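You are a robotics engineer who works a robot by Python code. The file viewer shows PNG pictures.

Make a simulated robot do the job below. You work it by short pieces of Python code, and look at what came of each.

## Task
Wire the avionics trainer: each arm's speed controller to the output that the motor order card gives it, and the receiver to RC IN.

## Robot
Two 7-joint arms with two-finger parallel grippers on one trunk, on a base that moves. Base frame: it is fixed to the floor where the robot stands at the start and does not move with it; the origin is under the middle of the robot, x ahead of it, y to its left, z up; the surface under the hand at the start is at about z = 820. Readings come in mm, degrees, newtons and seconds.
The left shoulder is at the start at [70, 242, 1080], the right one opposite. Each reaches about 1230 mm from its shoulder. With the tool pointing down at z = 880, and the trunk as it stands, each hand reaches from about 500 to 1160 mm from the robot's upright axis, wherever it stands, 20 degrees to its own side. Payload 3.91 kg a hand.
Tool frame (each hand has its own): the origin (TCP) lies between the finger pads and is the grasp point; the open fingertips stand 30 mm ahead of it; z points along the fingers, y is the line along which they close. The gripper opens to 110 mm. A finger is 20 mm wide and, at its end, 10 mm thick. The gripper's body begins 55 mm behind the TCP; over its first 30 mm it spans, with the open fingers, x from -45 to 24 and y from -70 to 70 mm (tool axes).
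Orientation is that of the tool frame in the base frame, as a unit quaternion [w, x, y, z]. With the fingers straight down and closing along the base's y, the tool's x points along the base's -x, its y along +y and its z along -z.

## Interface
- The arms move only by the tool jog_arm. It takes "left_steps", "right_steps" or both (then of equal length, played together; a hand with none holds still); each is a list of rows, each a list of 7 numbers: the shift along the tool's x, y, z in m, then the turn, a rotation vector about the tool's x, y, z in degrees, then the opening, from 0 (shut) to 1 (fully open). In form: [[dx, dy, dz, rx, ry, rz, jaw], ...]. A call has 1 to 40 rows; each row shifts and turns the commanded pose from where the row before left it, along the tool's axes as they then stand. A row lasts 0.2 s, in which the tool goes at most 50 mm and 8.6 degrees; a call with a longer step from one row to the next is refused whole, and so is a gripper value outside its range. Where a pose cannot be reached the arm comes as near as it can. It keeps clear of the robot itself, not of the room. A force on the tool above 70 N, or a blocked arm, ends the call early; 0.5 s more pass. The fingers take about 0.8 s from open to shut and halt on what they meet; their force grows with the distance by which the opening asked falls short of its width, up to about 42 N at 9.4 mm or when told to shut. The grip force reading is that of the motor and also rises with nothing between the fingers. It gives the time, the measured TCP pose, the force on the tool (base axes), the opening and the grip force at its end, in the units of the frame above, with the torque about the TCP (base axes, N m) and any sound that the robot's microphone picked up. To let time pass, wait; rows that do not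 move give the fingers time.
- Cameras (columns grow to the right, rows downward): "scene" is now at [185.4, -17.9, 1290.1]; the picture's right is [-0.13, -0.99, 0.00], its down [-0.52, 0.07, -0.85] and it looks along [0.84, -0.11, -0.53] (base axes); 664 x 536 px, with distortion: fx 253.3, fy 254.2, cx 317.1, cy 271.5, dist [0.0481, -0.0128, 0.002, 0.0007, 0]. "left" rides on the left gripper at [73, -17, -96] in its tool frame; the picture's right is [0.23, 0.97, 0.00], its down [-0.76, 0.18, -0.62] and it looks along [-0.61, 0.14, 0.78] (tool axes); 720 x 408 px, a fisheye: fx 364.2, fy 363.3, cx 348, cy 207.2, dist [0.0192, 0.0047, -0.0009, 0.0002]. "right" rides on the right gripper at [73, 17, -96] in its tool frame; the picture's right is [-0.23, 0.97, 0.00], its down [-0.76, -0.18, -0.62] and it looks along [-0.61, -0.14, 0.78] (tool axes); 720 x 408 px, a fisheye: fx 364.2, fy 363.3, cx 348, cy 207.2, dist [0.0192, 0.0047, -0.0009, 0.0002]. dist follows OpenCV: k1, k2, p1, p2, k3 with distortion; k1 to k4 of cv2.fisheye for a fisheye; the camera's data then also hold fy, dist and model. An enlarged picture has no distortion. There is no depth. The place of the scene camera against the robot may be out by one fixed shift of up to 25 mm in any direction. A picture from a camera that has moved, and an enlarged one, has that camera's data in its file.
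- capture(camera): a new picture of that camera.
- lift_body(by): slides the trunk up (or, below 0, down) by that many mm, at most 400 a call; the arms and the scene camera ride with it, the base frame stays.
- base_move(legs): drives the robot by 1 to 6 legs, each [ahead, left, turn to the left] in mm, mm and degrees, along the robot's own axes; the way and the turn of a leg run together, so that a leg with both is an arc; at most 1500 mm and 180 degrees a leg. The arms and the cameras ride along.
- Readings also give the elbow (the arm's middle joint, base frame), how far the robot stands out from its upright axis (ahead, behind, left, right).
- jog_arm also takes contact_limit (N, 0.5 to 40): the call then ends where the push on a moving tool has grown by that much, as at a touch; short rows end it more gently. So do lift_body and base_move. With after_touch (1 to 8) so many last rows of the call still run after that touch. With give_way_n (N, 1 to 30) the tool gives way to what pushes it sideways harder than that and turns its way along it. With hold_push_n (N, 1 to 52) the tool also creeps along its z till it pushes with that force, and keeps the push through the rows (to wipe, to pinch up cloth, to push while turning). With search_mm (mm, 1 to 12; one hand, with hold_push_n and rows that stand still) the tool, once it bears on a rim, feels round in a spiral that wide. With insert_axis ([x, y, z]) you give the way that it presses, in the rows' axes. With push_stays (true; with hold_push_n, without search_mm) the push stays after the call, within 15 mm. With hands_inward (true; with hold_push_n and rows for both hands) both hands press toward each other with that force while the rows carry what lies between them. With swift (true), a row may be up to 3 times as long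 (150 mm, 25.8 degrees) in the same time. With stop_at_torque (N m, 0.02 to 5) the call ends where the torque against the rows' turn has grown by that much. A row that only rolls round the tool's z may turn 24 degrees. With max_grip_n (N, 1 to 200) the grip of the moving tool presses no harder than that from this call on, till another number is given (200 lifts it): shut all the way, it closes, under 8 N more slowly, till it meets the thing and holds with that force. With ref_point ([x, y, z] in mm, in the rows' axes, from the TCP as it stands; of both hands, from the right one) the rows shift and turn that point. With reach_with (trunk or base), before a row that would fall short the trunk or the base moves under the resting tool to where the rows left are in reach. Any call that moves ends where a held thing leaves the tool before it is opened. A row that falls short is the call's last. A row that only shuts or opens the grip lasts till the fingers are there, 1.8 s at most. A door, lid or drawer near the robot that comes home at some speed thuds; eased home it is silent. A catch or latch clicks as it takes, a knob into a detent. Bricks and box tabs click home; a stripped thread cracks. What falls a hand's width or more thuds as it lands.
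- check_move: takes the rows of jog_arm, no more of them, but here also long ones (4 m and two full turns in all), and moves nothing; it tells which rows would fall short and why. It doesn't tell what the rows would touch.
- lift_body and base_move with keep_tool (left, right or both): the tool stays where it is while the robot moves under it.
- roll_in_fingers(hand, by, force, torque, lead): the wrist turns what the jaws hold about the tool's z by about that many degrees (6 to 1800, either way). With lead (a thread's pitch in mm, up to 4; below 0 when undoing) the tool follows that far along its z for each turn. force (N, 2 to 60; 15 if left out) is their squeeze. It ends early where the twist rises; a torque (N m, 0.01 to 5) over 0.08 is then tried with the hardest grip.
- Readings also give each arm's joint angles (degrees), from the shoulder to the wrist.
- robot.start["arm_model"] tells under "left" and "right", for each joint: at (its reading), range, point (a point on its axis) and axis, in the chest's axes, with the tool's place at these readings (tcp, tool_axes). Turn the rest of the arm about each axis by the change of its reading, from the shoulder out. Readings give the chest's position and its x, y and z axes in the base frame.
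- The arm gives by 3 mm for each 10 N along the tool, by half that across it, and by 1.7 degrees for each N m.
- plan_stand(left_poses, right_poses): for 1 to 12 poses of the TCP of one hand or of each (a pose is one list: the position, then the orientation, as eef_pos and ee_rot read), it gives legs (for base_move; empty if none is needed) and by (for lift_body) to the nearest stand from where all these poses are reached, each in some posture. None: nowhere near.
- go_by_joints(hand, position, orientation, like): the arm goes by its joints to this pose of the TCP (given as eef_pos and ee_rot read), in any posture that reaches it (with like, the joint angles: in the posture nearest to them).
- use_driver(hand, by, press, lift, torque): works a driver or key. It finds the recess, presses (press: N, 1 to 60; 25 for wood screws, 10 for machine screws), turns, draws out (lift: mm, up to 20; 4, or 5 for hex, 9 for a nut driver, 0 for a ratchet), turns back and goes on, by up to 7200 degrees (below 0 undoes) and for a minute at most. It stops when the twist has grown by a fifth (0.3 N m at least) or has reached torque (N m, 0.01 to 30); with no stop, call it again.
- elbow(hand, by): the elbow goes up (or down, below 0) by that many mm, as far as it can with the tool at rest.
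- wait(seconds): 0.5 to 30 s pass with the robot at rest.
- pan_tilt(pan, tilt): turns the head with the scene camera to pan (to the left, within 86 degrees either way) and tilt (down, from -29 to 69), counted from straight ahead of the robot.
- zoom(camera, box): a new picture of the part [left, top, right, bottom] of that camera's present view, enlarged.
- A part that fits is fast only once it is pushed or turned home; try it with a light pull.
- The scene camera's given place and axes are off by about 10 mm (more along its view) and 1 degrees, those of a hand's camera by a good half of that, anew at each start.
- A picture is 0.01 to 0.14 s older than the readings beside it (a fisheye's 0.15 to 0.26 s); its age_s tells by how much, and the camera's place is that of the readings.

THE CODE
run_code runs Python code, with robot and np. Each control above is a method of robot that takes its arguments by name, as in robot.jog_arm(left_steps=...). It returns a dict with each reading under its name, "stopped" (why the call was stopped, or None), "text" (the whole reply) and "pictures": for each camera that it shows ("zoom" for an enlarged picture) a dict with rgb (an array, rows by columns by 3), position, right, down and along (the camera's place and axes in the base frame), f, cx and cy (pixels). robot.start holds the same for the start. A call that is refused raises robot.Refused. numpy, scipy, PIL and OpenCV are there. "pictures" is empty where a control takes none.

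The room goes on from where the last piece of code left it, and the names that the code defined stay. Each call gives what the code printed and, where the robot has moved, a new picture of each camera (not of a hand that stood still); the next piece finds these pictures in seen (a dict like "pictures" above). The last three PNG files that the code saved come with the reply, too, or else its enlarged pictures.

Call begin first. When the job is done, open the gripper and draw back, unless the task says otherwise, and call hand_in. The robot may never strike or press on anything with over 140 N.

Request:
begin()

```text
The code runs in /workdir/runs/start0.
time_s: 0.0
left_eef_pos: [709.3, 214.6, 1082.0]
left_ee_rot: [-0.001, 0.001, 1.0, 0.001]
left_wrist_force: [-0.3, -0.3, -0.4]
left_wrist_torque: [0.02, 0.01, -0.01]
left_gripper_width: 110.0
left_finger_force: 0.1
left_joint angles: [84.8, 45.5, -60.4, 109.9, -84.9, 115.3, -115.5]
left_elbow: [472.7, 608.6, 1060.6]
right_eef_pos: [748.4, -381.9, 1075.3]
right_ee_rot: [-0.001, 0.0, 1.0, 0.0]
right_wrist_force: [0.2, 0.1, 0.6]
right_wrist_torque: [0.0, 0.0, 0.01]
right_gripper_width: 110.0
right_finger_force: 0.1
right_joint angles: [82.3, 56.3, -58.2, 102.8, -89.0, 115.3, -134.6]
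right_elbow: [395.3, -676.4, 1056.9]
trunk travel left (down, up): [-525.0, 415.0]
robot x, y, heading: [-1.1, -3.4, -0.1]
stands out: [816.0, 270.0, 700.0, 773.0]
chest position: [10.6, 0.0, 1079.2]
chest axes: [[1.0, 0.0, -0.0096], [0.0, 1.0, 0.0009], [0.0096, -0.0009, 1.0]]
head pan, tilt: [-7.7, 31.3]
at 0 s; pictures: scene, right, left
```

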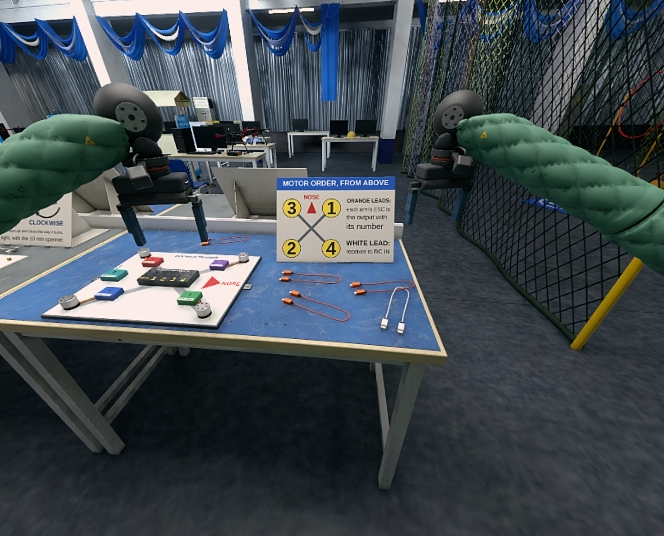

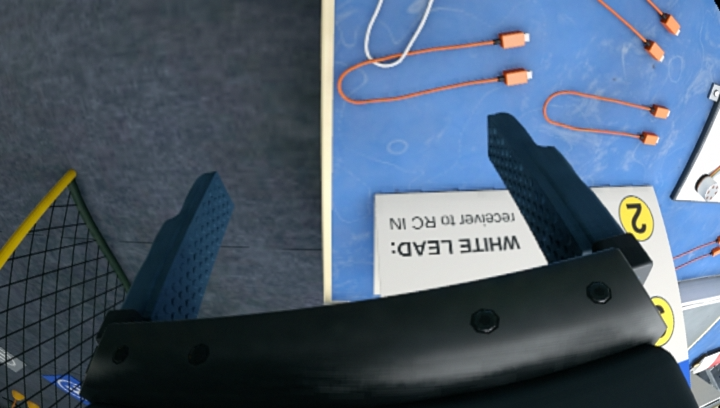

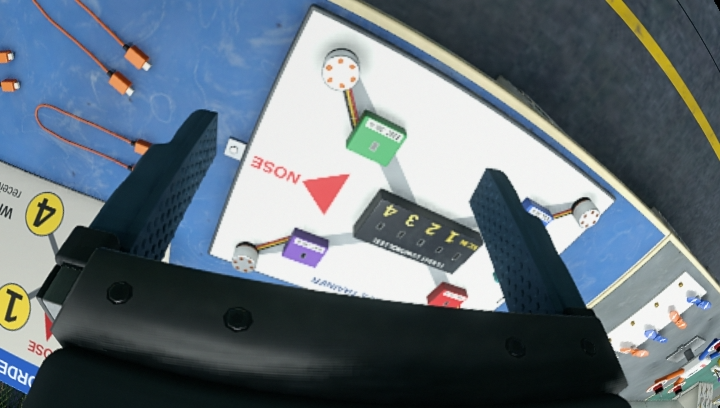

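```python
from PIL import Image
import cv2
print(robot.start.keys())
for k,v in robot.start['pictures'].items():
    print(k,{a:b for a,b in v.items() if a!='rgb'})
print(robot.start['arm_model'])
r=robot.zoom(camera='scene',box=[30,225,270,345])
r=robot.zoom(camera='scene',box=[260,165,420,275])
r=robot.zoom(camera='scene',box=[260,255,440,345])
print(r['text'])
print({a:b for a,b in r['pictures']['zoom'].items() if a!='rgb'}, r['pictures']['zoom']['rgb'].shape)
```

```text
dict_keys(['stopped', 'text', 'time_s', 'left_eef_pos', 'left_ee_rot', 'left_wrist_force', 'left_wrist_torque', 'left_gripper_width', 'left_finger_force', 'left_joint angles', 'left_elbow', 'right_eef_pos', 'right_ee_rot', 'right_wrist_force', 'right_wrist_torque', 'right_gripper_width', 'right_finger_force', 'right_joint angles', 'right_elbow', 'trunk travel left (down, up)', 'robot x, y, heading', 'stands out', 'chest position', 'chest axes', 'head pan, tilt', 'pictures', 'arm_model'])
scene {'position': array([ 185.4,  -17.9, 1290.1]), 'right': array([-1.348e-01, -9.909e-01,  4.000e-04]), 'down': array([-0.5232,  0.0708, -0.8493]), 'along': array([ 0.8415, -0.1147, -0.528 ]), 'f': 253.3, 'cx': 317.1, 'cy': 271.5, 'fy': 254.2, 'dist': array([ 0.0481, -0.0128,  0.002 ,  0.0007,  0.    ]), 'model': 'radial', 'age_s': 0.042}
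right {'position': array([ 675. , -364.8, 1168.7]), 'right': array([ 0.2267,  0.974 , -0.0017]), 'down': array([ 0.7629, -0.1765,  0.622 ]), 'along': array([ 0.6055, -0.1423, -0.783 ]), 'f': 364.2, 'cx': 348.0, 'cy': 207.2, 'fy': 363.3, 'dist': array([ 0.0192,  0.0047, -0.0009,  0.0002]), 'model': 'fisheye', 'age_s': 0.182}
left {'position': array([ 635.7,  197.7, 1178.3]), 'right': array([-2.278e-01,  9.737e-01,  8.000e-04]), 'down': array([0.7628, 0.178 , 0.6217]), 'along': array([ 0.6051,  0.1422, -0.7833]), 'f': 364.2, 'cx': 348.0, 'cy': 207.2, 'fy': 363.3, 'dist': array([ 0.0192,  0.0047, -0.0009,  0.0002]), 'model': 'fisheye', 'age_s': 0.188}
{'left': {'at': [84.79, 45.49, -60.45, 109.85, -84.92, 115.32, -115.54], 'range': [[-66.0, 170.0], [-23.0, 147.0], [-147.0, 147.0], [2.0, 144.0], [-164.0, 164.0], [-115.0, 115.0], [-172.0, 172.0]], 'point': [[59.6, 156.8, 1.2], [59.6, 243.5, 1.1], [173.0, 359.2, -8.2], [461.9, 606.5, -13.6], [555.6, 493.5, 59.4], [685.3, 216.7, 207.1], [686.3, 216.7, 152.2]], 'axis': [[0.0, -1.0, 0.0009], [0.0812, 0.0009, 0.9967], [-0.6987, -0.7131, 0.0575], [0.28, -0.3466, -0.8953], [-0.3819, 0.8154, -0.4351], [0.9021, 0.4312, 0.0162], [-0.0182, 0.0005, 0.9998]], 'slides': [False, False, False, False, False, False, False], 'tcp': [688.7, 216.6, 17.2], 'tool_axes': [[-0.9998, 0.0, -0.0182], [0.0, 1.0, -0.0005], [0.0182, -0.0005, -0.9998]]}, 'right': {'at': [82.25, 56.32, -58.22, 102.81, -89.04, 115.3, -134.59], 'range': [[-66.0, 170.0], [-23.0, 147.0], [-147.0, 147.0], [2.0, 144.0], [-164.0, 164.0], [-115.0, 115.0], [-172.0, 172.0]], 'point': [[59.6, -154.9, 1.5], [59.6, -241.5, 1.5], [148.9, -376.5, -9.6], [385.7, -674.1, -19.6], [512.0, -597.4, 51.5], [724.8, -378.6, 200.1], [725.8, -378.6, 145.1]], 'axis': [[0.0, -1.0, 0.0009], [-0.1253, -0.0009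, -0.9921], [0.5502, -0.8322, -0.0688], [-0.3283, -0.2913, 0.8986], [0.6268, 0.6445, 0.4379], [-0.7121, 0.7019, -0.014], [0.0181, -0.0015, -0.9998]], 'slides': [False, False, False, False, False, False, False], 'tcp': [728.2, -378.8, 10.2], 'tool_axes': [[-0.9998, -0.0001, -0.0181], [-0.0001, 1.0, -0.0015], [0.0181, -0.0015, -0.9998]]}}
3.72 times; it has an f, cx and cy of its own
{'position': array([ 185.4,  -17.9, 1290.1]), 'right': array([-1.348e-01, -9.909e-01,  4.000e-04]), 'down': array([-0.5232,  0.0708, -0.8493]), 'along': array([ 0.8415, -0.1147, -0.528 ]), 'f': 942.1, 'cx': 211.9, 'cy': 163.4, 'age_s': 0.042} (536, 664, 3)
at 0 s; pictures: 002_zoom.png, 003_zoom.png, 004_zoom.png
```

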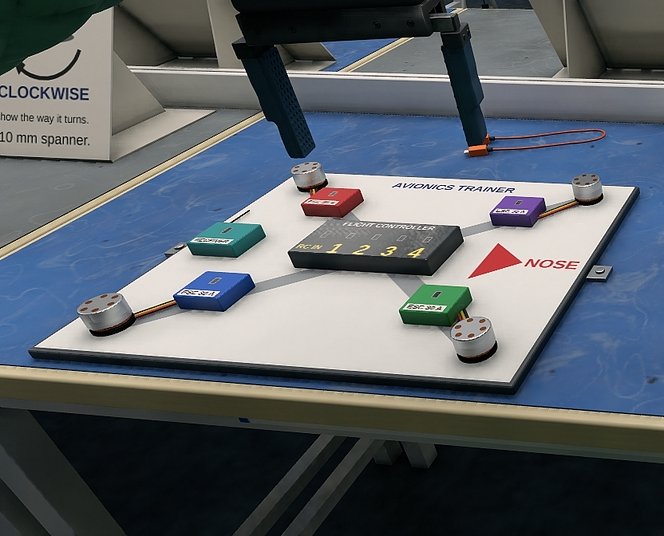

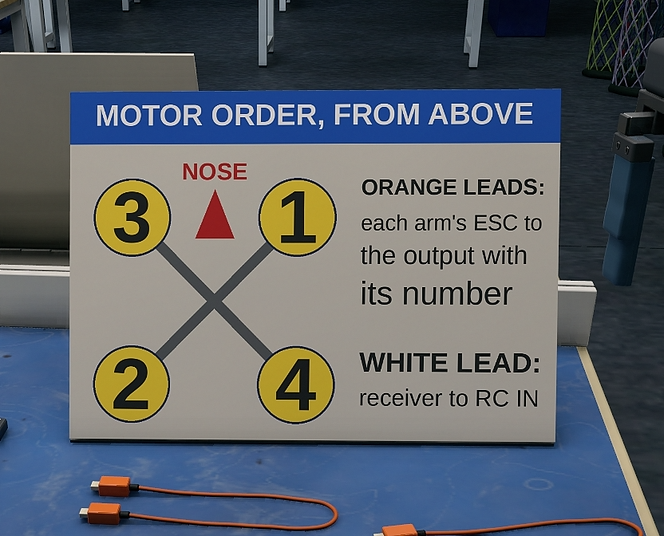

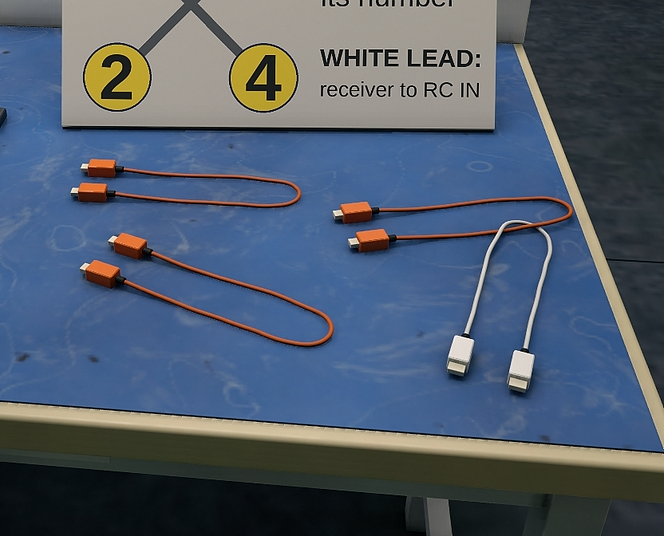

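```python
from scipy.spatial.transform import Rotation as Rot
np.set_printoptions(precision=2,suppress=True,linewidth=160)
def q2R(q): return Rot.from_quat([q[1],q[2],q[3],q[0]]).as_matrix()
def R2q(R):
    q=Rot.from_matrix(R).as_quat(); return [q[3],q[0],q[1],q[2]]
def camR(p): return np.array([p['right'],p['down'],p['along']]).T
def ray(p,u,v):
    fx=p['f'];fy=p.get('fy',fx)
    K=np.array([[fx,0,p['cx']],[0,fy,p['cy']],[0,0,1.]])
    pt=np.array([[[u,v]]],float)
    m=p.get('model')
    if m=='fisheye': n=cv2.fisheye.undistortPoints(pt,K,np.array(p['dist']))[0,0]
    elif m=='radial': n=cv2.undistortPoints(pt,K,np.array(p['dist']))[0,0]
    else: n=[(u-p['cx'])/fx,(v-p['cy'])/fy]
    d=camR(p)@np.array([n[0],n[1],1.]); return np.array(p['position'],float),d/np.linalg.norm(d)
def onz(p,u,v,z):
    o,d=ray(p,u,v); return o+d*(z-o[2])/d[2]
def proj(p,X):
    X=np.atleast_2d(np.array(X,float)); c=(X-p['position'])@camR(p)
    fx=p['f'];fy=p.get('fy',fx);m=p.get('model')
    K=np.array([[fx,0,p['cx']],[0,fy,p['cy']],[0,0,1.]])
    if m=='fisheye': return cv2.fisheye.projectPoints(c[None],np.zeros(3),np.zeros(3),K,np.array(p['dist']))[0][0].squeeze()
    if m=='radial': return cv2.projectPoints(c,np.zeros(3),np.zeros(3),K,np.array(p['dist']))[0][:,0].squeeze()
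    return np.c_[fx*c[:,0]/c[:,2]+p['cx'],fy*c[:,1]/c[:,2]+p['cy']].squeeze()
def tri(rays):
    A=np.zeros((3,3));b=np.zeros(3)
    for o,d in rays:
        M=np.eye(3)-np.outer(d,d);A+=M;b+=M@o
    X=np.linalg.solve(A,b)
    return X,[float(np.linalg.norm(np.cross(X-o,d))) for o,d in rays]
P0=robot.start['pictures']
for n,uv in dict(green=(190,295),blue=(108,291),teal=(113,273),red=(153,260),purple=(219,262),fc=(168,275)).items(): print(n,onz(P0['scene'],*uv,845))
for n,uv in dict(green=(375,146),purple=(303,255),fc=(415,243)).items(): print('L',n,onz(P0['left'],*uv,845))
for n,uv in dict(a1=(286,272),a2=(285,279),b1=(295,293),b2=(287,301),c1=(357,284),c2=(362,291),w1=(385,323),w2=(401,327),d=(205,243),cardL=(277,261),cardR=(393,262),corner=(447,354)).items(): print(n,onz(P0['scene'],*uv,823))
r=robot.zoom(camera='right',box=[470,10,570,110])
r=robot.zoom(camera='left',box=[340,170,500,290])
r=robot.zoom(camera='left',box=[80,30,180,110])
```

```text
green [818.28 264.17 845.  ]
blue [872.22 501.09 845.  ]
teal [975.99 539.04 845.  ]
red [1049.81  449.16  845.  ]
purple [1004.1   218.97  845.  ]
fc [939.09 363.19 845.  ]
L green [807.45 267.   845.  ]
L purple [985.26 218.77 845.  ]
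L fc [931.  355.6 845. ]
a1 [941.16 -11.69 823.  ]
a2 [897.51  -7.02 823.  ]
b1 [815.48 -35.29 823.  ]
b2 [779.64  -9.64 823.  ]
c1 [ 837.07 -236.88  823.  ]
c2 [ 798.09 -242.05  823.  ]
w1 [ 653.64 -261.47  823.  ]
w2 [ 634.54 -296.75  823.  ]
d [1219.08  318.88  823.  ]
cardL [1023.43   19.17  823.  ]
cardR [ 958.23 -406.61  823.  ]
corner [ 540.68 -364.    823.  ]
at 0 s; pictures: 005_zoom.png, 006_zoom.png, 007_zoom.png
```

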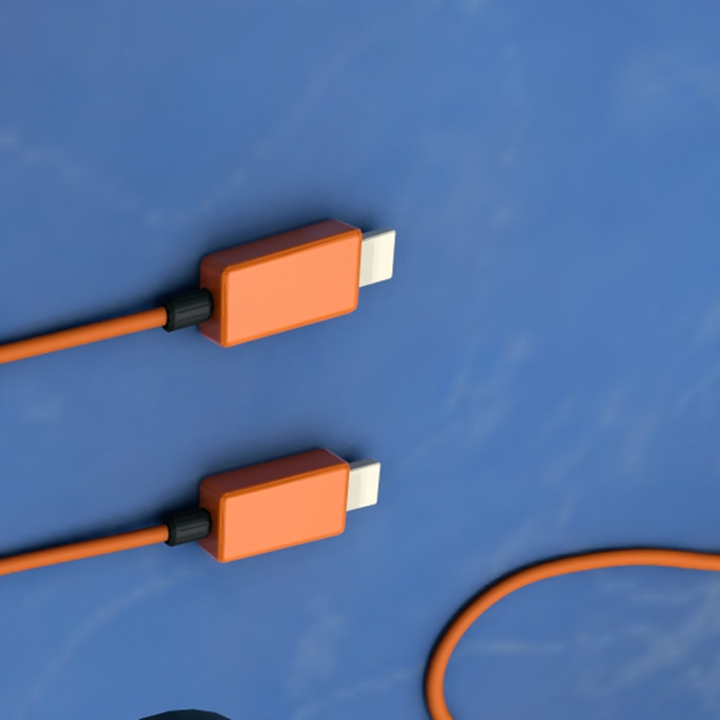

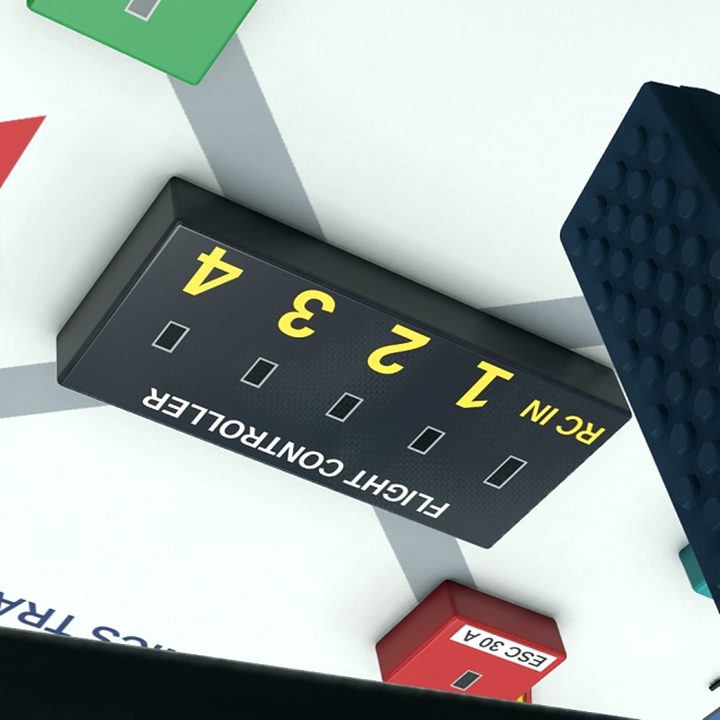

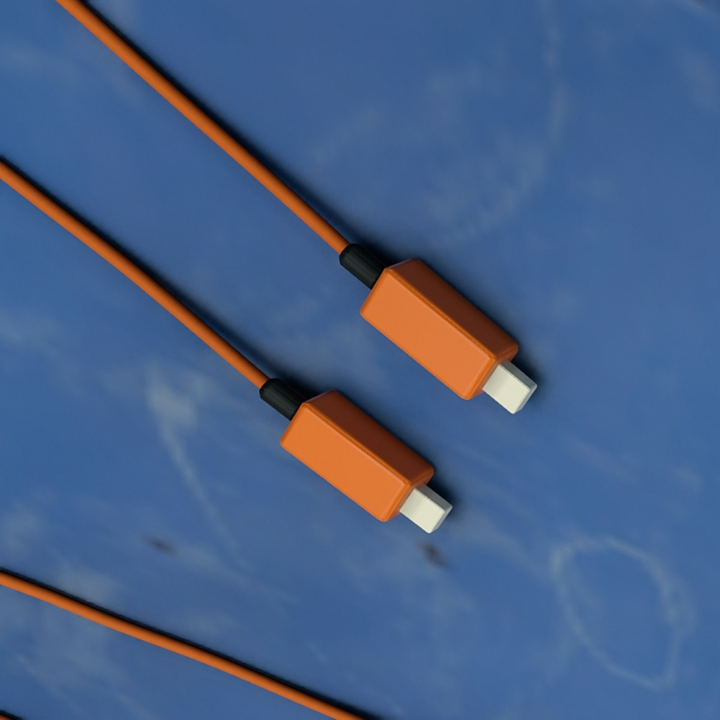

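```python
S={'r':robot.start}
def upd(r):
    S['r']=r; return r
def pose(h):
    r=S['r']; return np.array(r[h+'_eef_pos'],float),q2R(np.array(r[h+'_ee_rot'],float))
JAW={'left':1.0,'right':1.0}
def mkrows(p0,R0,p1,R1,jaw,step=35.,ang=6.,n=None):
    rv=Rot.from_matrix(R0.T@R1).as_rotvec()
    if n is None: n=max(1,int(np.ceil(max(np.linalg.norm(p1-p0)/step,np.degrees(np.linalg.norm(rv))/ang))))
    rows=[];R=R0.copy();dR=Rot.from_rotvec(rv/n).as_matrix()
    for i in range(n):
        d=R.T@((p1-p0)/n)/1000
        rows.append([float(x) for x in [*d,*np.degrees(rv/n),jaw]]);R=R@dR
    return rows
def brief(r,h=None):
    for k in ([h] if h else ['left','right']):
        print(k,'pos',np.array(r[k+'_eef_pos']),'F',np.array(r[k+'_wrist_force']),'T',np.array(r[k+'_wrist_torque']),'w',r[k+'_gripper_width'],'g',r[k+'_finger_force'],'J',np.array(r[k+'_joint angles']).round(0),'elb',np.array(r[k+'_elbow']).round(0))
    if r['stopped']: print('STOPPED',r['stopped'])
    for l in r['text'].split('\n'):
        if any(w in l.lower() for w in ['sound','click','thud','short','heard']): print('  >>',l)
def move(h,p=None,R=None,jaw=None,step=35.,ang=6.,quiet=False,**kw):
    p0,R0=pose(h)
    p1=p0 if p is None else np.array(p,float); R1=R0 if R is None else R
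    if jaw is not None: JAW[h]=jaw
    rows=mkrows(p0,R0,p1,R1,JAW[h],step,ang)
    for i in range(0,len(rows),40):
        r=upd(robot.jog_arm(**{h+'_steps':rows[i:i+40]},**kw))
        if r['stopped']: break
    if not quiet or r['stopped']:
        brief(r,h); pp,RR=pose(h); print('   err',pp-p1,np.degrees(Rot.from_matrix(RR@R1.T).as_rotvec()))
    return r
def chk(h,p,R):
    p0,R0=pose(h)
    rows=mkrows(p0,R0,np.array(p,float),R,JAW[h],60,10)
    return robot.check_move(**{h+'_steps':rows})['text']
def Rz(a): return Rot.from_euler('z',a,degrees=True).as_matrix()
def Ry(a): return Rot.from_euler('y',a,degrees=True).as_matrix()
def Rx(a): return Rot.from_euler('x',a,degrees=True).as_matrix()
RD=np.diag([-1.,1,-1])
SHOTS=[]
def shot(h,box=None):
    r=robot.capture(camera=h) if box is None else robot.zoom(camera=h,box=[int(round(b)) for b in box])
    p=dict(r['pictures'][h if box is None else 'zoom']); 
    if h!='scene': p['tcp']=pose(h)
    p['cam']=h; SHOTS.append(p); return p
r=move('left',[900,370,1080],RD)
print(r['text'])
```

```text
left pos [ 902.4  372.1 1083.2] F [-0.2  0.1  0.1] T [ 0.   -0.01  0.  ] w 110.0 g 0.0 J [  99.   46.  -82.   78.  -87.  105. -147.] elb [ 465.  607. 1149.]
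   err [2.4 2.1 3.2] [ 0.11  0.11 -0.11]
time_s: 2.8
left_eef_pos: [902.4, 372.1, 1083.2]
left_ee_rot: [-0.001, 0.001, 1.0, 0.001]
left_wrist_force: [-0.2, 0.1, 0.1]
left_wrist_torque: [0.0, -0.01, 0.0]
left_gripper_width: 110.0
left_finger_force: 0.0
left_joint angles: [98.8, 45.9, -82.1, 78.4, -87.1, 104.8, -146.8]
left_elbow: [465.0, 606.6, 1149.4]
right_eef_pos: [749.6, -379.6, 1072.6]
right_ee_rot: [-0.001, 0.0, 1.0, 0.0]
right_wrist_force: [0.4, 1.0, 0.1]
right_wrist_torque: [0.0, 0.0, 0.0]
right_gripper_width: 110.0
right_finger_force: 0.0
right_joint angles: [81.4, 56.2, -57.3, 103.0, -89.4, 115.5, -134.6]
right_elbow: [396.7, -675.8, 1053.6]
left joints allow a turn about the tool's z of: [20.0, -320.0]
trunk travel left (down, up): [-525.0, 415.0]
robot x, y, heading: [-1.1, -3.4, -0.1]
stands out: [965.0, 270.0, 692.0, 772.0]
chest position: [11.1, -0.4, 1083.4]
chest axes: [[0.9999, 0.0, -0.0102], [0.0, 1.0, 0.0004], [0.0102, -0.0004, 0.9999]]
head pan, tilt: [-7.7, 31.3]
at 3 s; pictures: scene, left
```

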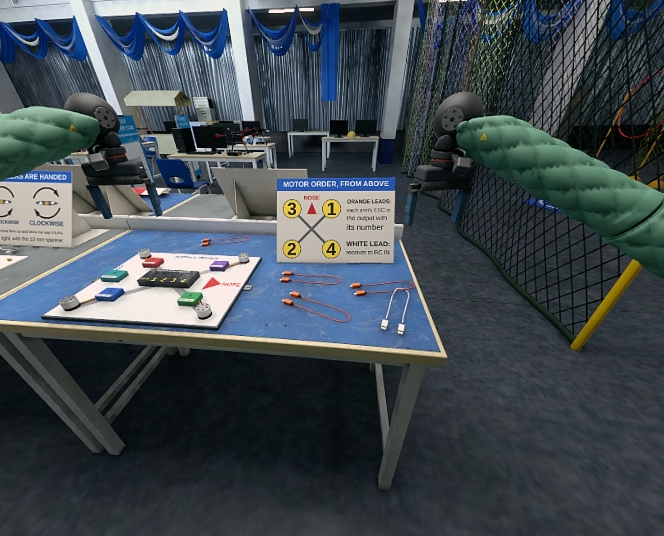

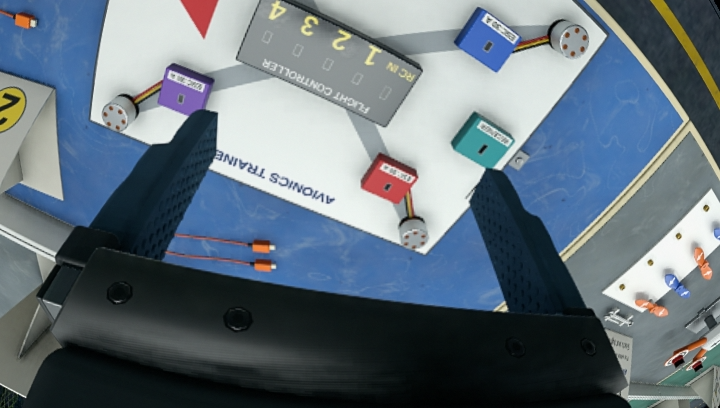

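```python
CAM0={'left':np.array([73.,-17,-96]),'right':np.array([73.,17,-96])}
def viewpose(h,T,R,D,dt=None):
    s=1 if h=='left' else -1
    d=np.array([-0.35,0.08*s,0.93]) if dt is None else np.array(dt,float); d=d/np.linalg.norm(d)
    c=np.array(T)-R@d*D
    return c-R@CAM0[h]
T=[930,360,845]
views=[(Rz(0)@RD,330),(Rz(-45)@RD,300),(Rz(-90)@Ry(-10)@RD,330),(Rz(-20)@Ry(20)@RD,300),(Rz(35)@Ry(-15)@RD,330)]
for R,D in views:
    p=viewpose('left',T,R,D); print(p, chk('left',p,R))
```

```text
[ 887.14  350.52 1056.86] every row is in reach
[ 902.14  377.86 1028.87] left hand would fall short: row 4, 5 (row 4: joint 7 at its end (1 is at the shoulder); short by 13.0 mm and 10.0 degrees; another posture of the arm reaches the last pose; with reach_with the robot looks for a place from which the rows are in reach)
[ 920.52  439.   1046.19] left hand would fall short: row 3, 4, 5, 6, 7, 8, 9, 10 (row 3: joint 7 at its end (1 is at the shoulder); short by 3.0 mm and 3.0 degrees; another posture of the arm reaches the last pose; with reach_with the robot looks for a place from which the rows are in reach)
[ 958.13  342.23 1028.84] left hand would fall short: row 3 (row 3: joint 6, 7 at its end (1 is at the shoulder); short by 6.0 mm and 2.0 degrees; another posture of the arm reaches the last pose; with reach_with the robot looks for a place from which the rows are in reach)
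[ 856.61  297.04 1038.54] every row is in reach
at 3 s; pictures: scene
```

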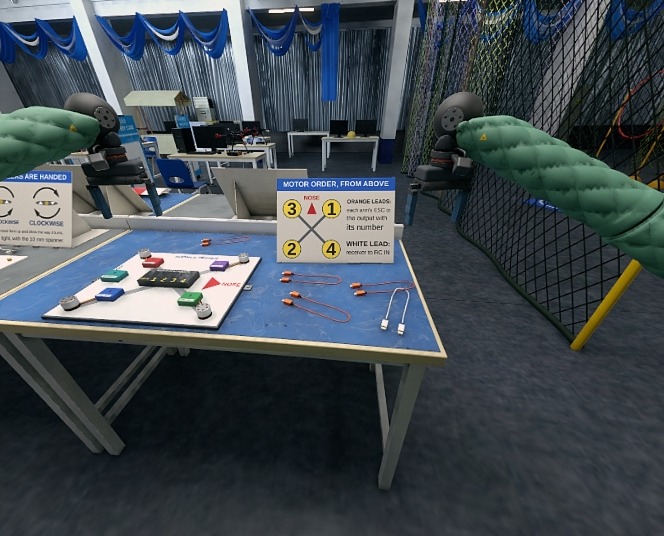

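```python
T=[930,360,845]
views=[(Rz(0)@Ry(-5)@RD,350),(Rz(45)@Ry(-15)@RD,330),(Rz(90)@Rx(-15)@RD,330),(Rz(140)@Ry(10)@RD,330),(Rz(180)@Ry(15)@RD,340)]
LV=[]
for R,D in views:
    p=viewpose('left',T,R,D); t=chk('left',p,R); print(p,t)
    if 'every row' not in t: continue
    move('left',p,R); upd(robot.wait(seconds=0.5))
    LV.append(shot('left'))
    if len(LV) in (1,3,5): Image.fromarray(LV[-1]['rgb']).save(f'lv{len(LV)}.png')
```

```text
[ 860.22  348.91 1070.29] every row is in reach
left pos [ 857.8  348.9 1067.9] F [-0.4  0.1  0.4] T [-0.01  0.01  0.01] w 110.0 g 0.0 J [  97.   50.  -81.   90.  -89.  100. -140.] elb [ 439.  636. 1139.]
   err [-2.42 -0.01 -2.39] [-0.23 -0.16 -0.01]
[ 868.66  285.25 1038.54] every row is in reach
left pos [ 867.6  285.4 1040.2] F [-0.5 -0.1  0.3] T [ 0.01 -0.01  0.01] w 110.0 g 0.0 J [ 98.  45. -85.  94. -99. 101. -88.] elb [ 472.  600. 1139.]
   err [-1.06  0.15  1.66] [-0.06  0.03  0.42]
[ 884.33  317.14 1052.09] every row is in reach
left pos [ 885.7  318.1 1054. ] F [ 0.2 -0.3 -0.3] T [ 0.01 -0.01  0.03] w 110.0 g 0.0 J [ 94.  49. -79.  92. -98.  93. -48.] elb [ 450.  627. 1121.]
   err [1.37 0.96 1.91] [ 0.24 -0.19  0.03]
[ 940.25  363.78 1061.08] every row is in reach
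left pos [ 939.   364.  1059.8] F [-0.4 -0.5 -0.1] T [-0.02 -0.04 -0.01] w 110.0 g 0.0 J [ 93.  46. -75.  77. -91.  96.  -8.] elb [ 474.  604. 1114.]
   err [-1.25  0.22 -1.28] [-0.07 -0.11  0.07]
[ 917.54  370.28 1070.65] every row is in reach
left pos [ 917.   371.5 1069.9] F [ 0.4 -0.1 -0.3] T [0.02 0.   0.01] w 110.0 g 0.1 J [ 95.  49. -77.  85. -97.  94.  35.] elb [ 451.  626. 1121.]
   err [-0.54  1.22 -0.75] [0.  0.3 0. ]
at 14 s; pictures: scene, left, lv1.png, lv3.png, lv5.png
```

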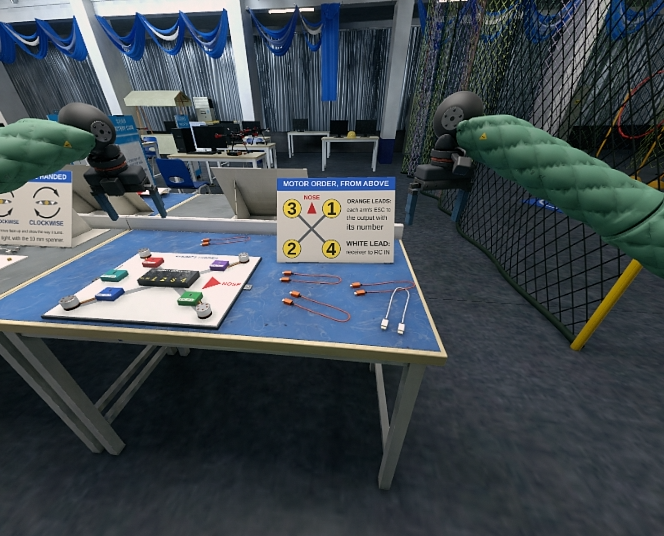

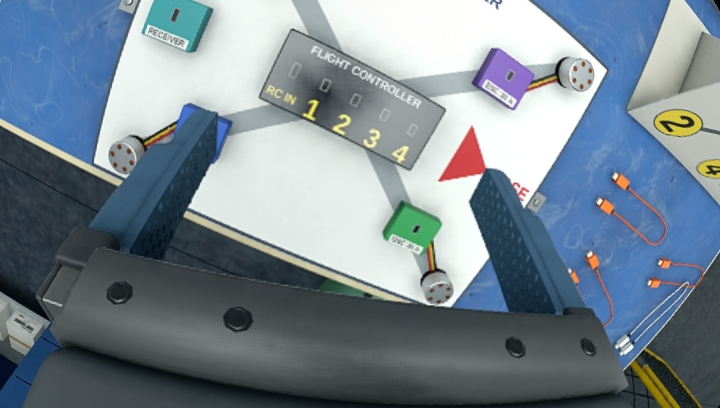

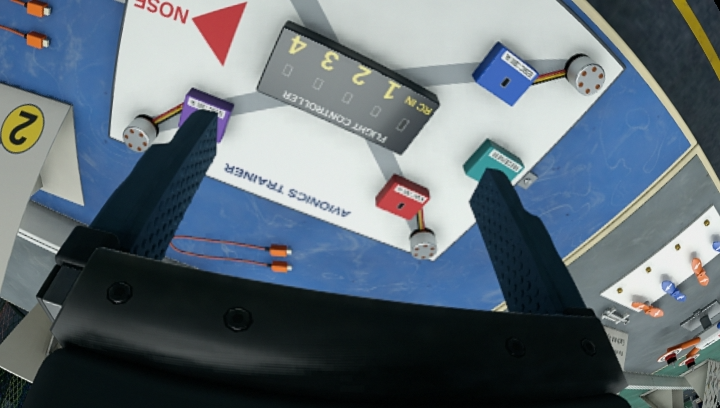

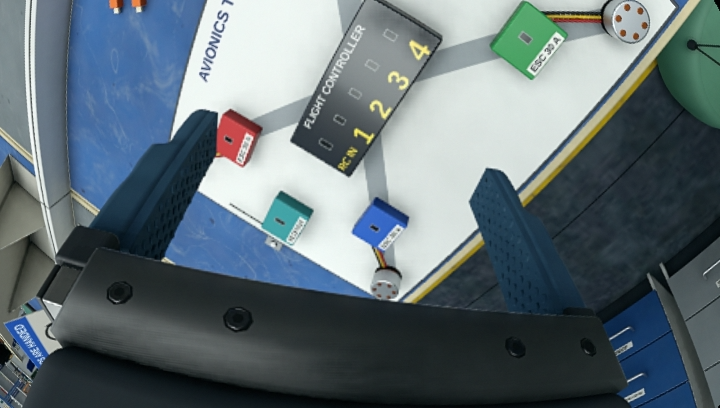

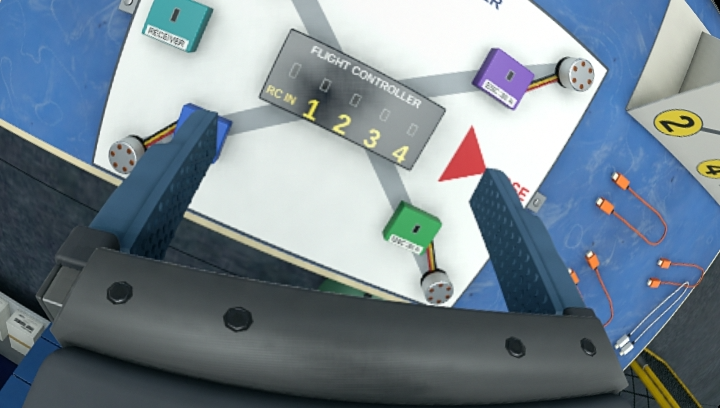

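```python
from scipy.optimize import least_squares
CAL={'left':np.zeros(6),'right':np.zeros(6),'scene':np.zeros(6)}
def cor(p,c=None):
    c=CAL[p['cam']] if c is None else c
    q=dict(p);Rc=camR(p)
    U,_,Vt=np.linalg.svd(Rc);Rc=U@Vt
    q['position']=np.array(p['position'])+Rc@c[:3]
    Rn=Rc@Rot.from_rotvec(np.radians(c[3:6])).as_matrix()
    q['right'],q['down'],q['along']=Rn.T
    return q
def ortho(p,x0,x1,y0,y1,z,res=0.5):
    # image up = +x, image left = +y
    xs=np.arange(x1,x0,-res);ys=np.arange(y1,y0,-res)
    X,Y=np.meshgrid(xs,ys,indexing='ij')
    P=np.c_[X.ravel(),Y.ravel(),np.full(X.size,z)]
    uv=proj(p,P).reshape(len(xs),len(ys),2).astype(np.float32)
    bad=(((P-p['position'])@np.array(p['along']))<1).reshape(X.shape); uv[bad]=-10
    return cv2.remap(p['rgb'],uv[...,0],uv[...,1],cv2.INTER_CUBIC),uv
def tracks(V,box,z,res=0.6,tol=25):
    O=[ortho(cor(p),*box,z,res) for p in V]
    G=[cv2.cvtColor(o[0],cv2.COLOR_RGB2GRAY) for o in O]
    out=[];w=14;s=int(tol/res)
    for i in range(len(V)):
        pts=cv2.goodFeaturesToTrack(G[i],150,0.03,10,blockSize=7)[:,0].astype(int)
        for x,y in pts:
            if min(x,y)<w+s or x>=G[i].shape[1]-w-s or y>=G[i].shape[0]-w-s: continue
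            u=O[i][1][y,x]
            if not(8<u[0]<712 and 8<u[1]<245): continue
            t=G[i][y-w:y+w+1,x-w:x+w+1]; tr=[(i,u.astype(float))]
            for j in range(len(V)):
                if j==i: continue
                m=cv2.matchTemplate(G[j][y-w-s:y+w+s+1,x-w-s:x+w+s+1],t,cv2.TM_CCOEFF_NORMED)
                _,mx,_,(a,b)=cv2.minMaxLoc(m)
                if mx<0.85 or not(0<a<2*s and 0<b<2*s): continue
                da=0.5*(m[b,a-1]-m[b,a+1])/(m[b,a-1]-2*m[b,a]+m[b,a+1]-1e-9);db=0.5*(m[b-1,a]-m[b+1,a])/(m[b-1,a]-2*m[b,a]+m[b+1,a]-1e-9)
                uu=cv2.getRectSubPix(O[j][1][...,0].copy(),(1,1),(float(x+a-s+da),float(y+b-s+db)))[0,0];vv=cv2.getRectSubPix(O[j][1][...,1].copy(),(1,1),(float(x+a-s+da),float(y+b-s+db)))[0,0]
                if 8<uu<712 and 8<vv<245: tr.append((j,np.array([uu,vv],float)))
            if len(tr)>=3: out.append(tr)
    return out,O
def fitcal(V,TR,cams):
    N=[[ (j,camR(V[j]).T@ray(V[j],*u)[1]) for j,u in tr] for tr in TR]
    def res(c,full=False):
        C=[cor(p,c[6*cams.index(p['cam']):][:6]) if p['cam'] in cams else cor(p) for p in V];Rs=[camR(q) for q in C];o=[];XX=[]
        for tr in N:
            rs=[(C[j]['position'],Rs[j]@n/np.linalg.norm(n)) for j,n in tr]
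            X,_=tri(rs);XX.append(X)
            for oo,d in rs: o.append(np.cross(X-oo,d))
        o=np.array(o)
        if full: return o,np.array(XX)
        return np.r_[o.ravel(),c*np.tile([.1,.1,.1,.7,.7,.7],len(cams))]
    s=least_squares(res,np.concatenate([CAL[k] for k in cams]),loss='cauchy',f_scale=0.5)
    o,XX=res(s.x,True); o0,_=res(s.x*0,True)
    print('cal',s.x,'med resid',np.median(np.linalg.norm(o,axis=1)),'before',np.median(np.linalg.norm(o0,axis=1)))
    return s.x,XX
TR,O=tracks(LV,(700,1150,120,620),840)
print(len(TR))
c,XX=fitcal(LV,TR,['left']);CAL['left']=c
print(np.histogram(XX[:,2],bins=np.arange(810,870,2)))
O=[ortho(cor(p),700,1150,120,620,845,1)[0] for p in LV]
Image.fromarray(np.vstack([np.hstack(O[:3]),np.hstack(O[3:]+[np.mean(O,0).astype(np.uint8)])])).save('o.png')
```

```text
286
cal [ -0.04 -10.05  38.92  -0.34  -0.01  -1.18] med resid 0.5176917127774764 before 2.644848384906864
(array([  0,   0,   0,   0,   0,   0,   0,   0,   1,   0,   2,   0,   2,   3,   5,  49,  10,   7,   1,   1,  14,  14,  30,  17, 124,   1,   1,   2,   1]), array([810, 812, 814, 816, 818, 820, 822, 824, 826, 828, 830, 832, 834, 836, 838, 840, 842, 844, 846, 848, 850, 852, 854, 856, 858, 860, 862, 864, 866, 868]))
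at 14 s; pictures: o.png
```

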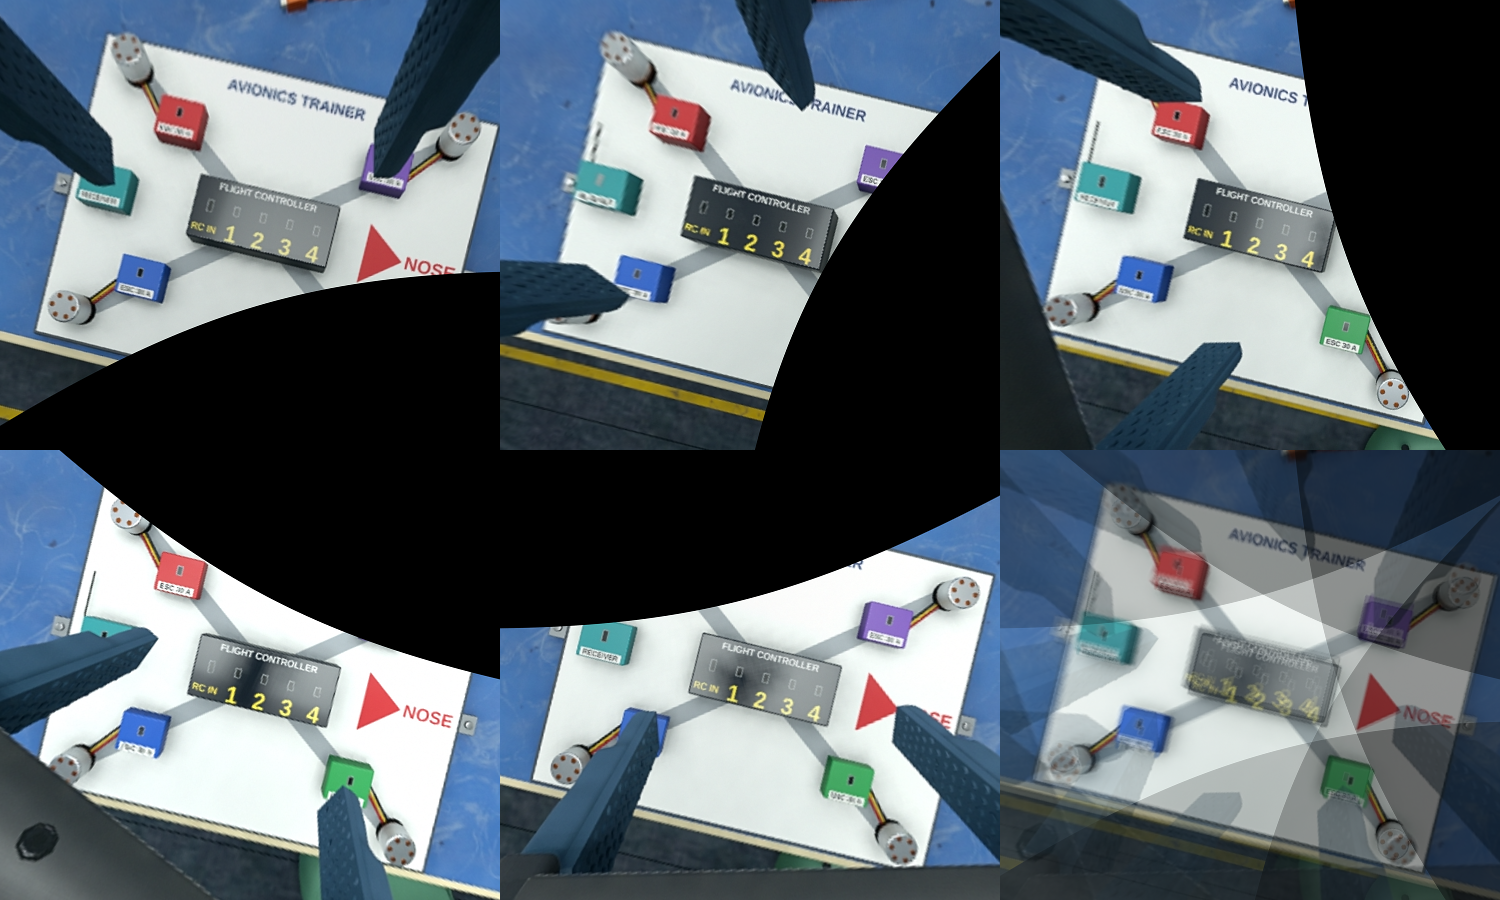

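```python
CAL['left']=np.zeros(6)
views=[([930,270,845],Rz(180)@Ry(25)@RD,270),([900,450,845],Rz(180)@Ry(25)@RD,270),([990,400,845],Rz(120)@Ry(20)@RD,250),([880,330,845],Rz(90)@Ry(-20)@RD,260),([930,360,845],Rz(60)@Ry(-10)@RD,240),([900,300,845],Rz(0)@Ry(-25)@RD,300)]
for T,R,D in views:
    p=viewpose('left',T,R,D); t=chk('left',p,R); print(p,t)
    if 'every row' not in t: continue
    move('left',p,R,quiet=True); upd(robot.wait(seconds=0.5))
    LV.append(shot('left'))
def fitcal(V,TR,cams):
    N=[[ (j,camR(V[j]).T@ray(V[j],*u)[1]) for j,u in tr] for tr in TR]
    def res(c,full=False):
        C=[cor(p,c[6*cams.index(p['cam']):][:6]) if p['cam'] in cams else cor(p) for p in V];Rs=[camR(q) for q in C];o=[];XX=[]
        for tr in N:
            rs=[(C[j]['position'],Rs[j]@n/np.linalg.norm(n)) for j,n in tr]
            X,_=tri(rs);XX.append(X)
            for oo,d in rs: o.append(np.cross(X-oo,d)*300/np.linalg.norm(X-oo))
        o=np.array(o)
        if full: return o,np.array(XX)
        return np.r_[o.ravel(),c*np.tile([.1,.1,.1,.7,.7,.7],len(cams))]
    s=least_squares(res,np.concatenate([CAL[k] for k in cams]),loss='soft_l1',f_scale=0.5)
    o,XX=res(s.x,True); o0,_=res(s.x*0,True)
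    print('cal',s.x,'med resid',np.median(np.linalg.norm(o,axis=1)),'before',np.median(np.linalg.norm(o0,axis=1)))
    e=np.linalg.norm(o,axis=1);k=0;good=[]
    for tr in TR:
        t=[x for x,ee in zip(tr,e[k:k+len(tr)]) if ee<2.0];k+=len(tr)
        if len(t)>=3 and len(t)>=len(tr)-1: good.append(t)
    return s.x,XX,good
TR,O=tracks(LV,(740,1120,150,580),845,tol=18)
TR=TR[::max(1,len(TR)//250)]
print(len(TR))
c,XX,TR=fitcal(LV,TR,['left']);CAL['left']=c
c,XX,TR=fitcal(LV,TR,['left']);CAL['left']=c
print(np.histogram(XX[:,2],bins=np.arange(816,866,2)))
```

```text
[883.87 274.67 995.49] every row is in reach
[853.87 454.67 995.49] every row is in reach
[976.13 430.15 979.  ] every row is in reach
[883.86 262.7  976.46] every row is in reach
[915.31 330.03 969.  ] every row is in reach
[793.   292.93 997.98] every row is in reach
300
cal [-1.19 -1.8  -1.58 -0.66 -0.13 -0.42] med resid 0.6462671238045776 before 2.1103904097923087
cal [-1.39 -2.01 -1.93 -0.72 -0.11 -0.4 ] med resid 0.5491661552065441 before 2.0165509970589923
(array([  0,   0,   0,   0,   0,   0,   3,  27,  21,  27,   1,   0,   2,   2,   2,   4,  24,  24, 108,  11,   0,   0,   0,   0]), array([816, 818, 820, 822, 824, 826, 828, 830, 832, 834, 836, 838, 840, 842, 844, 846, 848, 850, 852, 854, 856, 858, 860, 862, 864]))
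at 31 s; pictures: scene, left
```

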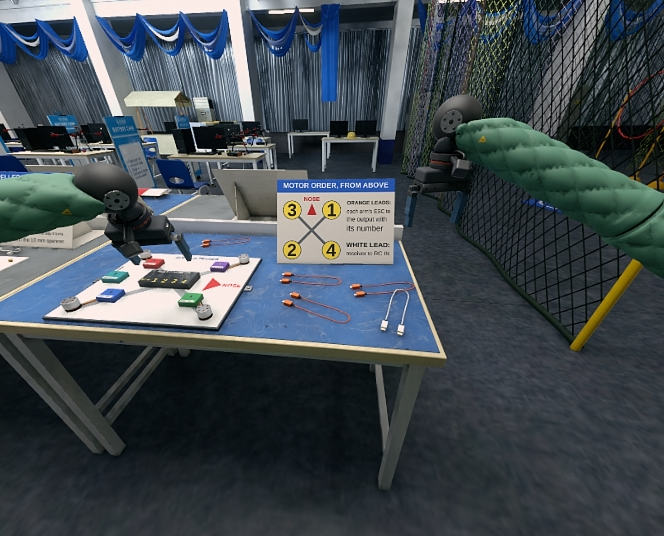

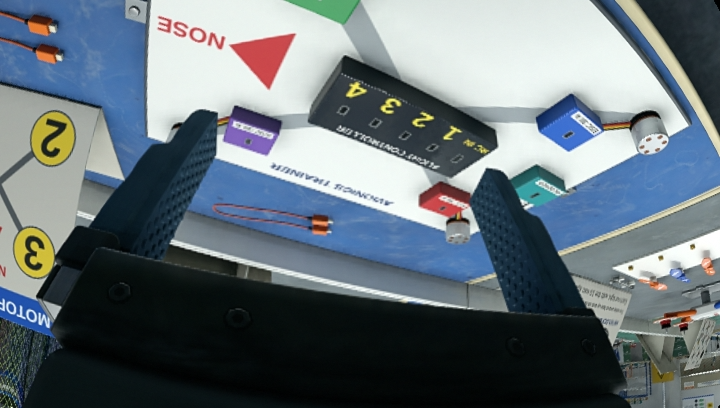

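```python
from PIL import ImageDraw
def gmask(p):
    m=np.ones((408,720),np.uint8)
    if p['cam']=='left':
        cv2.fillPoly(m,[np.array([[0,408],[30,280],[60,220],[140,135],[190,100],[225,105],[222,160],[185,250],[470,300],[490,295],[462,200],[480,160],[510,165],[550,215],[595,300],[630,330],[720,408]])],0)
    else:
        cv2.fillPoly(m,[np.array([[0,408],[80,340],[120,295],[160,215],[200,165],[225,165],[240,205],[205,305],[530,260],[485,160],[480,108],[520,105],[565,145],[630,225],[680,300],[720,408]])],0)
    return m
def mosaic(V,box,z,res):
    A=[]
    for p in V:
        im,uv=ortho(cor(p),*box,z,res)
        m=cv2.remap(gmask(p) if p.get('model')=='fisheye' else np.ones(p['rgb'].shape[:2],np.uint8),uv[...,0],uv[...,1],cv2.INTER_NEAREST)
        a=im.astype(np.float32);a[m==0]=np.nan;A.append(a)
    import warnings
    with warnings.catch_warnings():
        warnings.simplefilter('ignore')
        return np.nan_to_num(np.nanmedian(A,0)).astype(np.uint8)
def grid(im,box,res,st=20):
    I=Image.fromarray(im);d=ImageDraw.Draw(I);x0,x1,y0,y1=box
    for x in range(int(np.ceil(x0/st)*st),int(x1)+1,st):
        r=(x1-x)/res;d.line([0,r,8,r],fill='red');d.text((10,r-5),str(x),fill='red')
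    for y in range(int(np.ceil(y0/st)*st),int(y1)+1,st):
        c=(y1-y)/res;d.line([c,0,c,8],fill='red');d.text((c-8,10),str(y),fill='red')
    return I
box=(760,1080,180,580)
grid(mosaic(LV,box,852,1/3),box,1/3).save('map.png')
z=shot('left',[400,115,480,185]);Image.fromarray(z['rgb']).save('z.png')
```

```text
at 31 s; pictures: map.png, z.png
```

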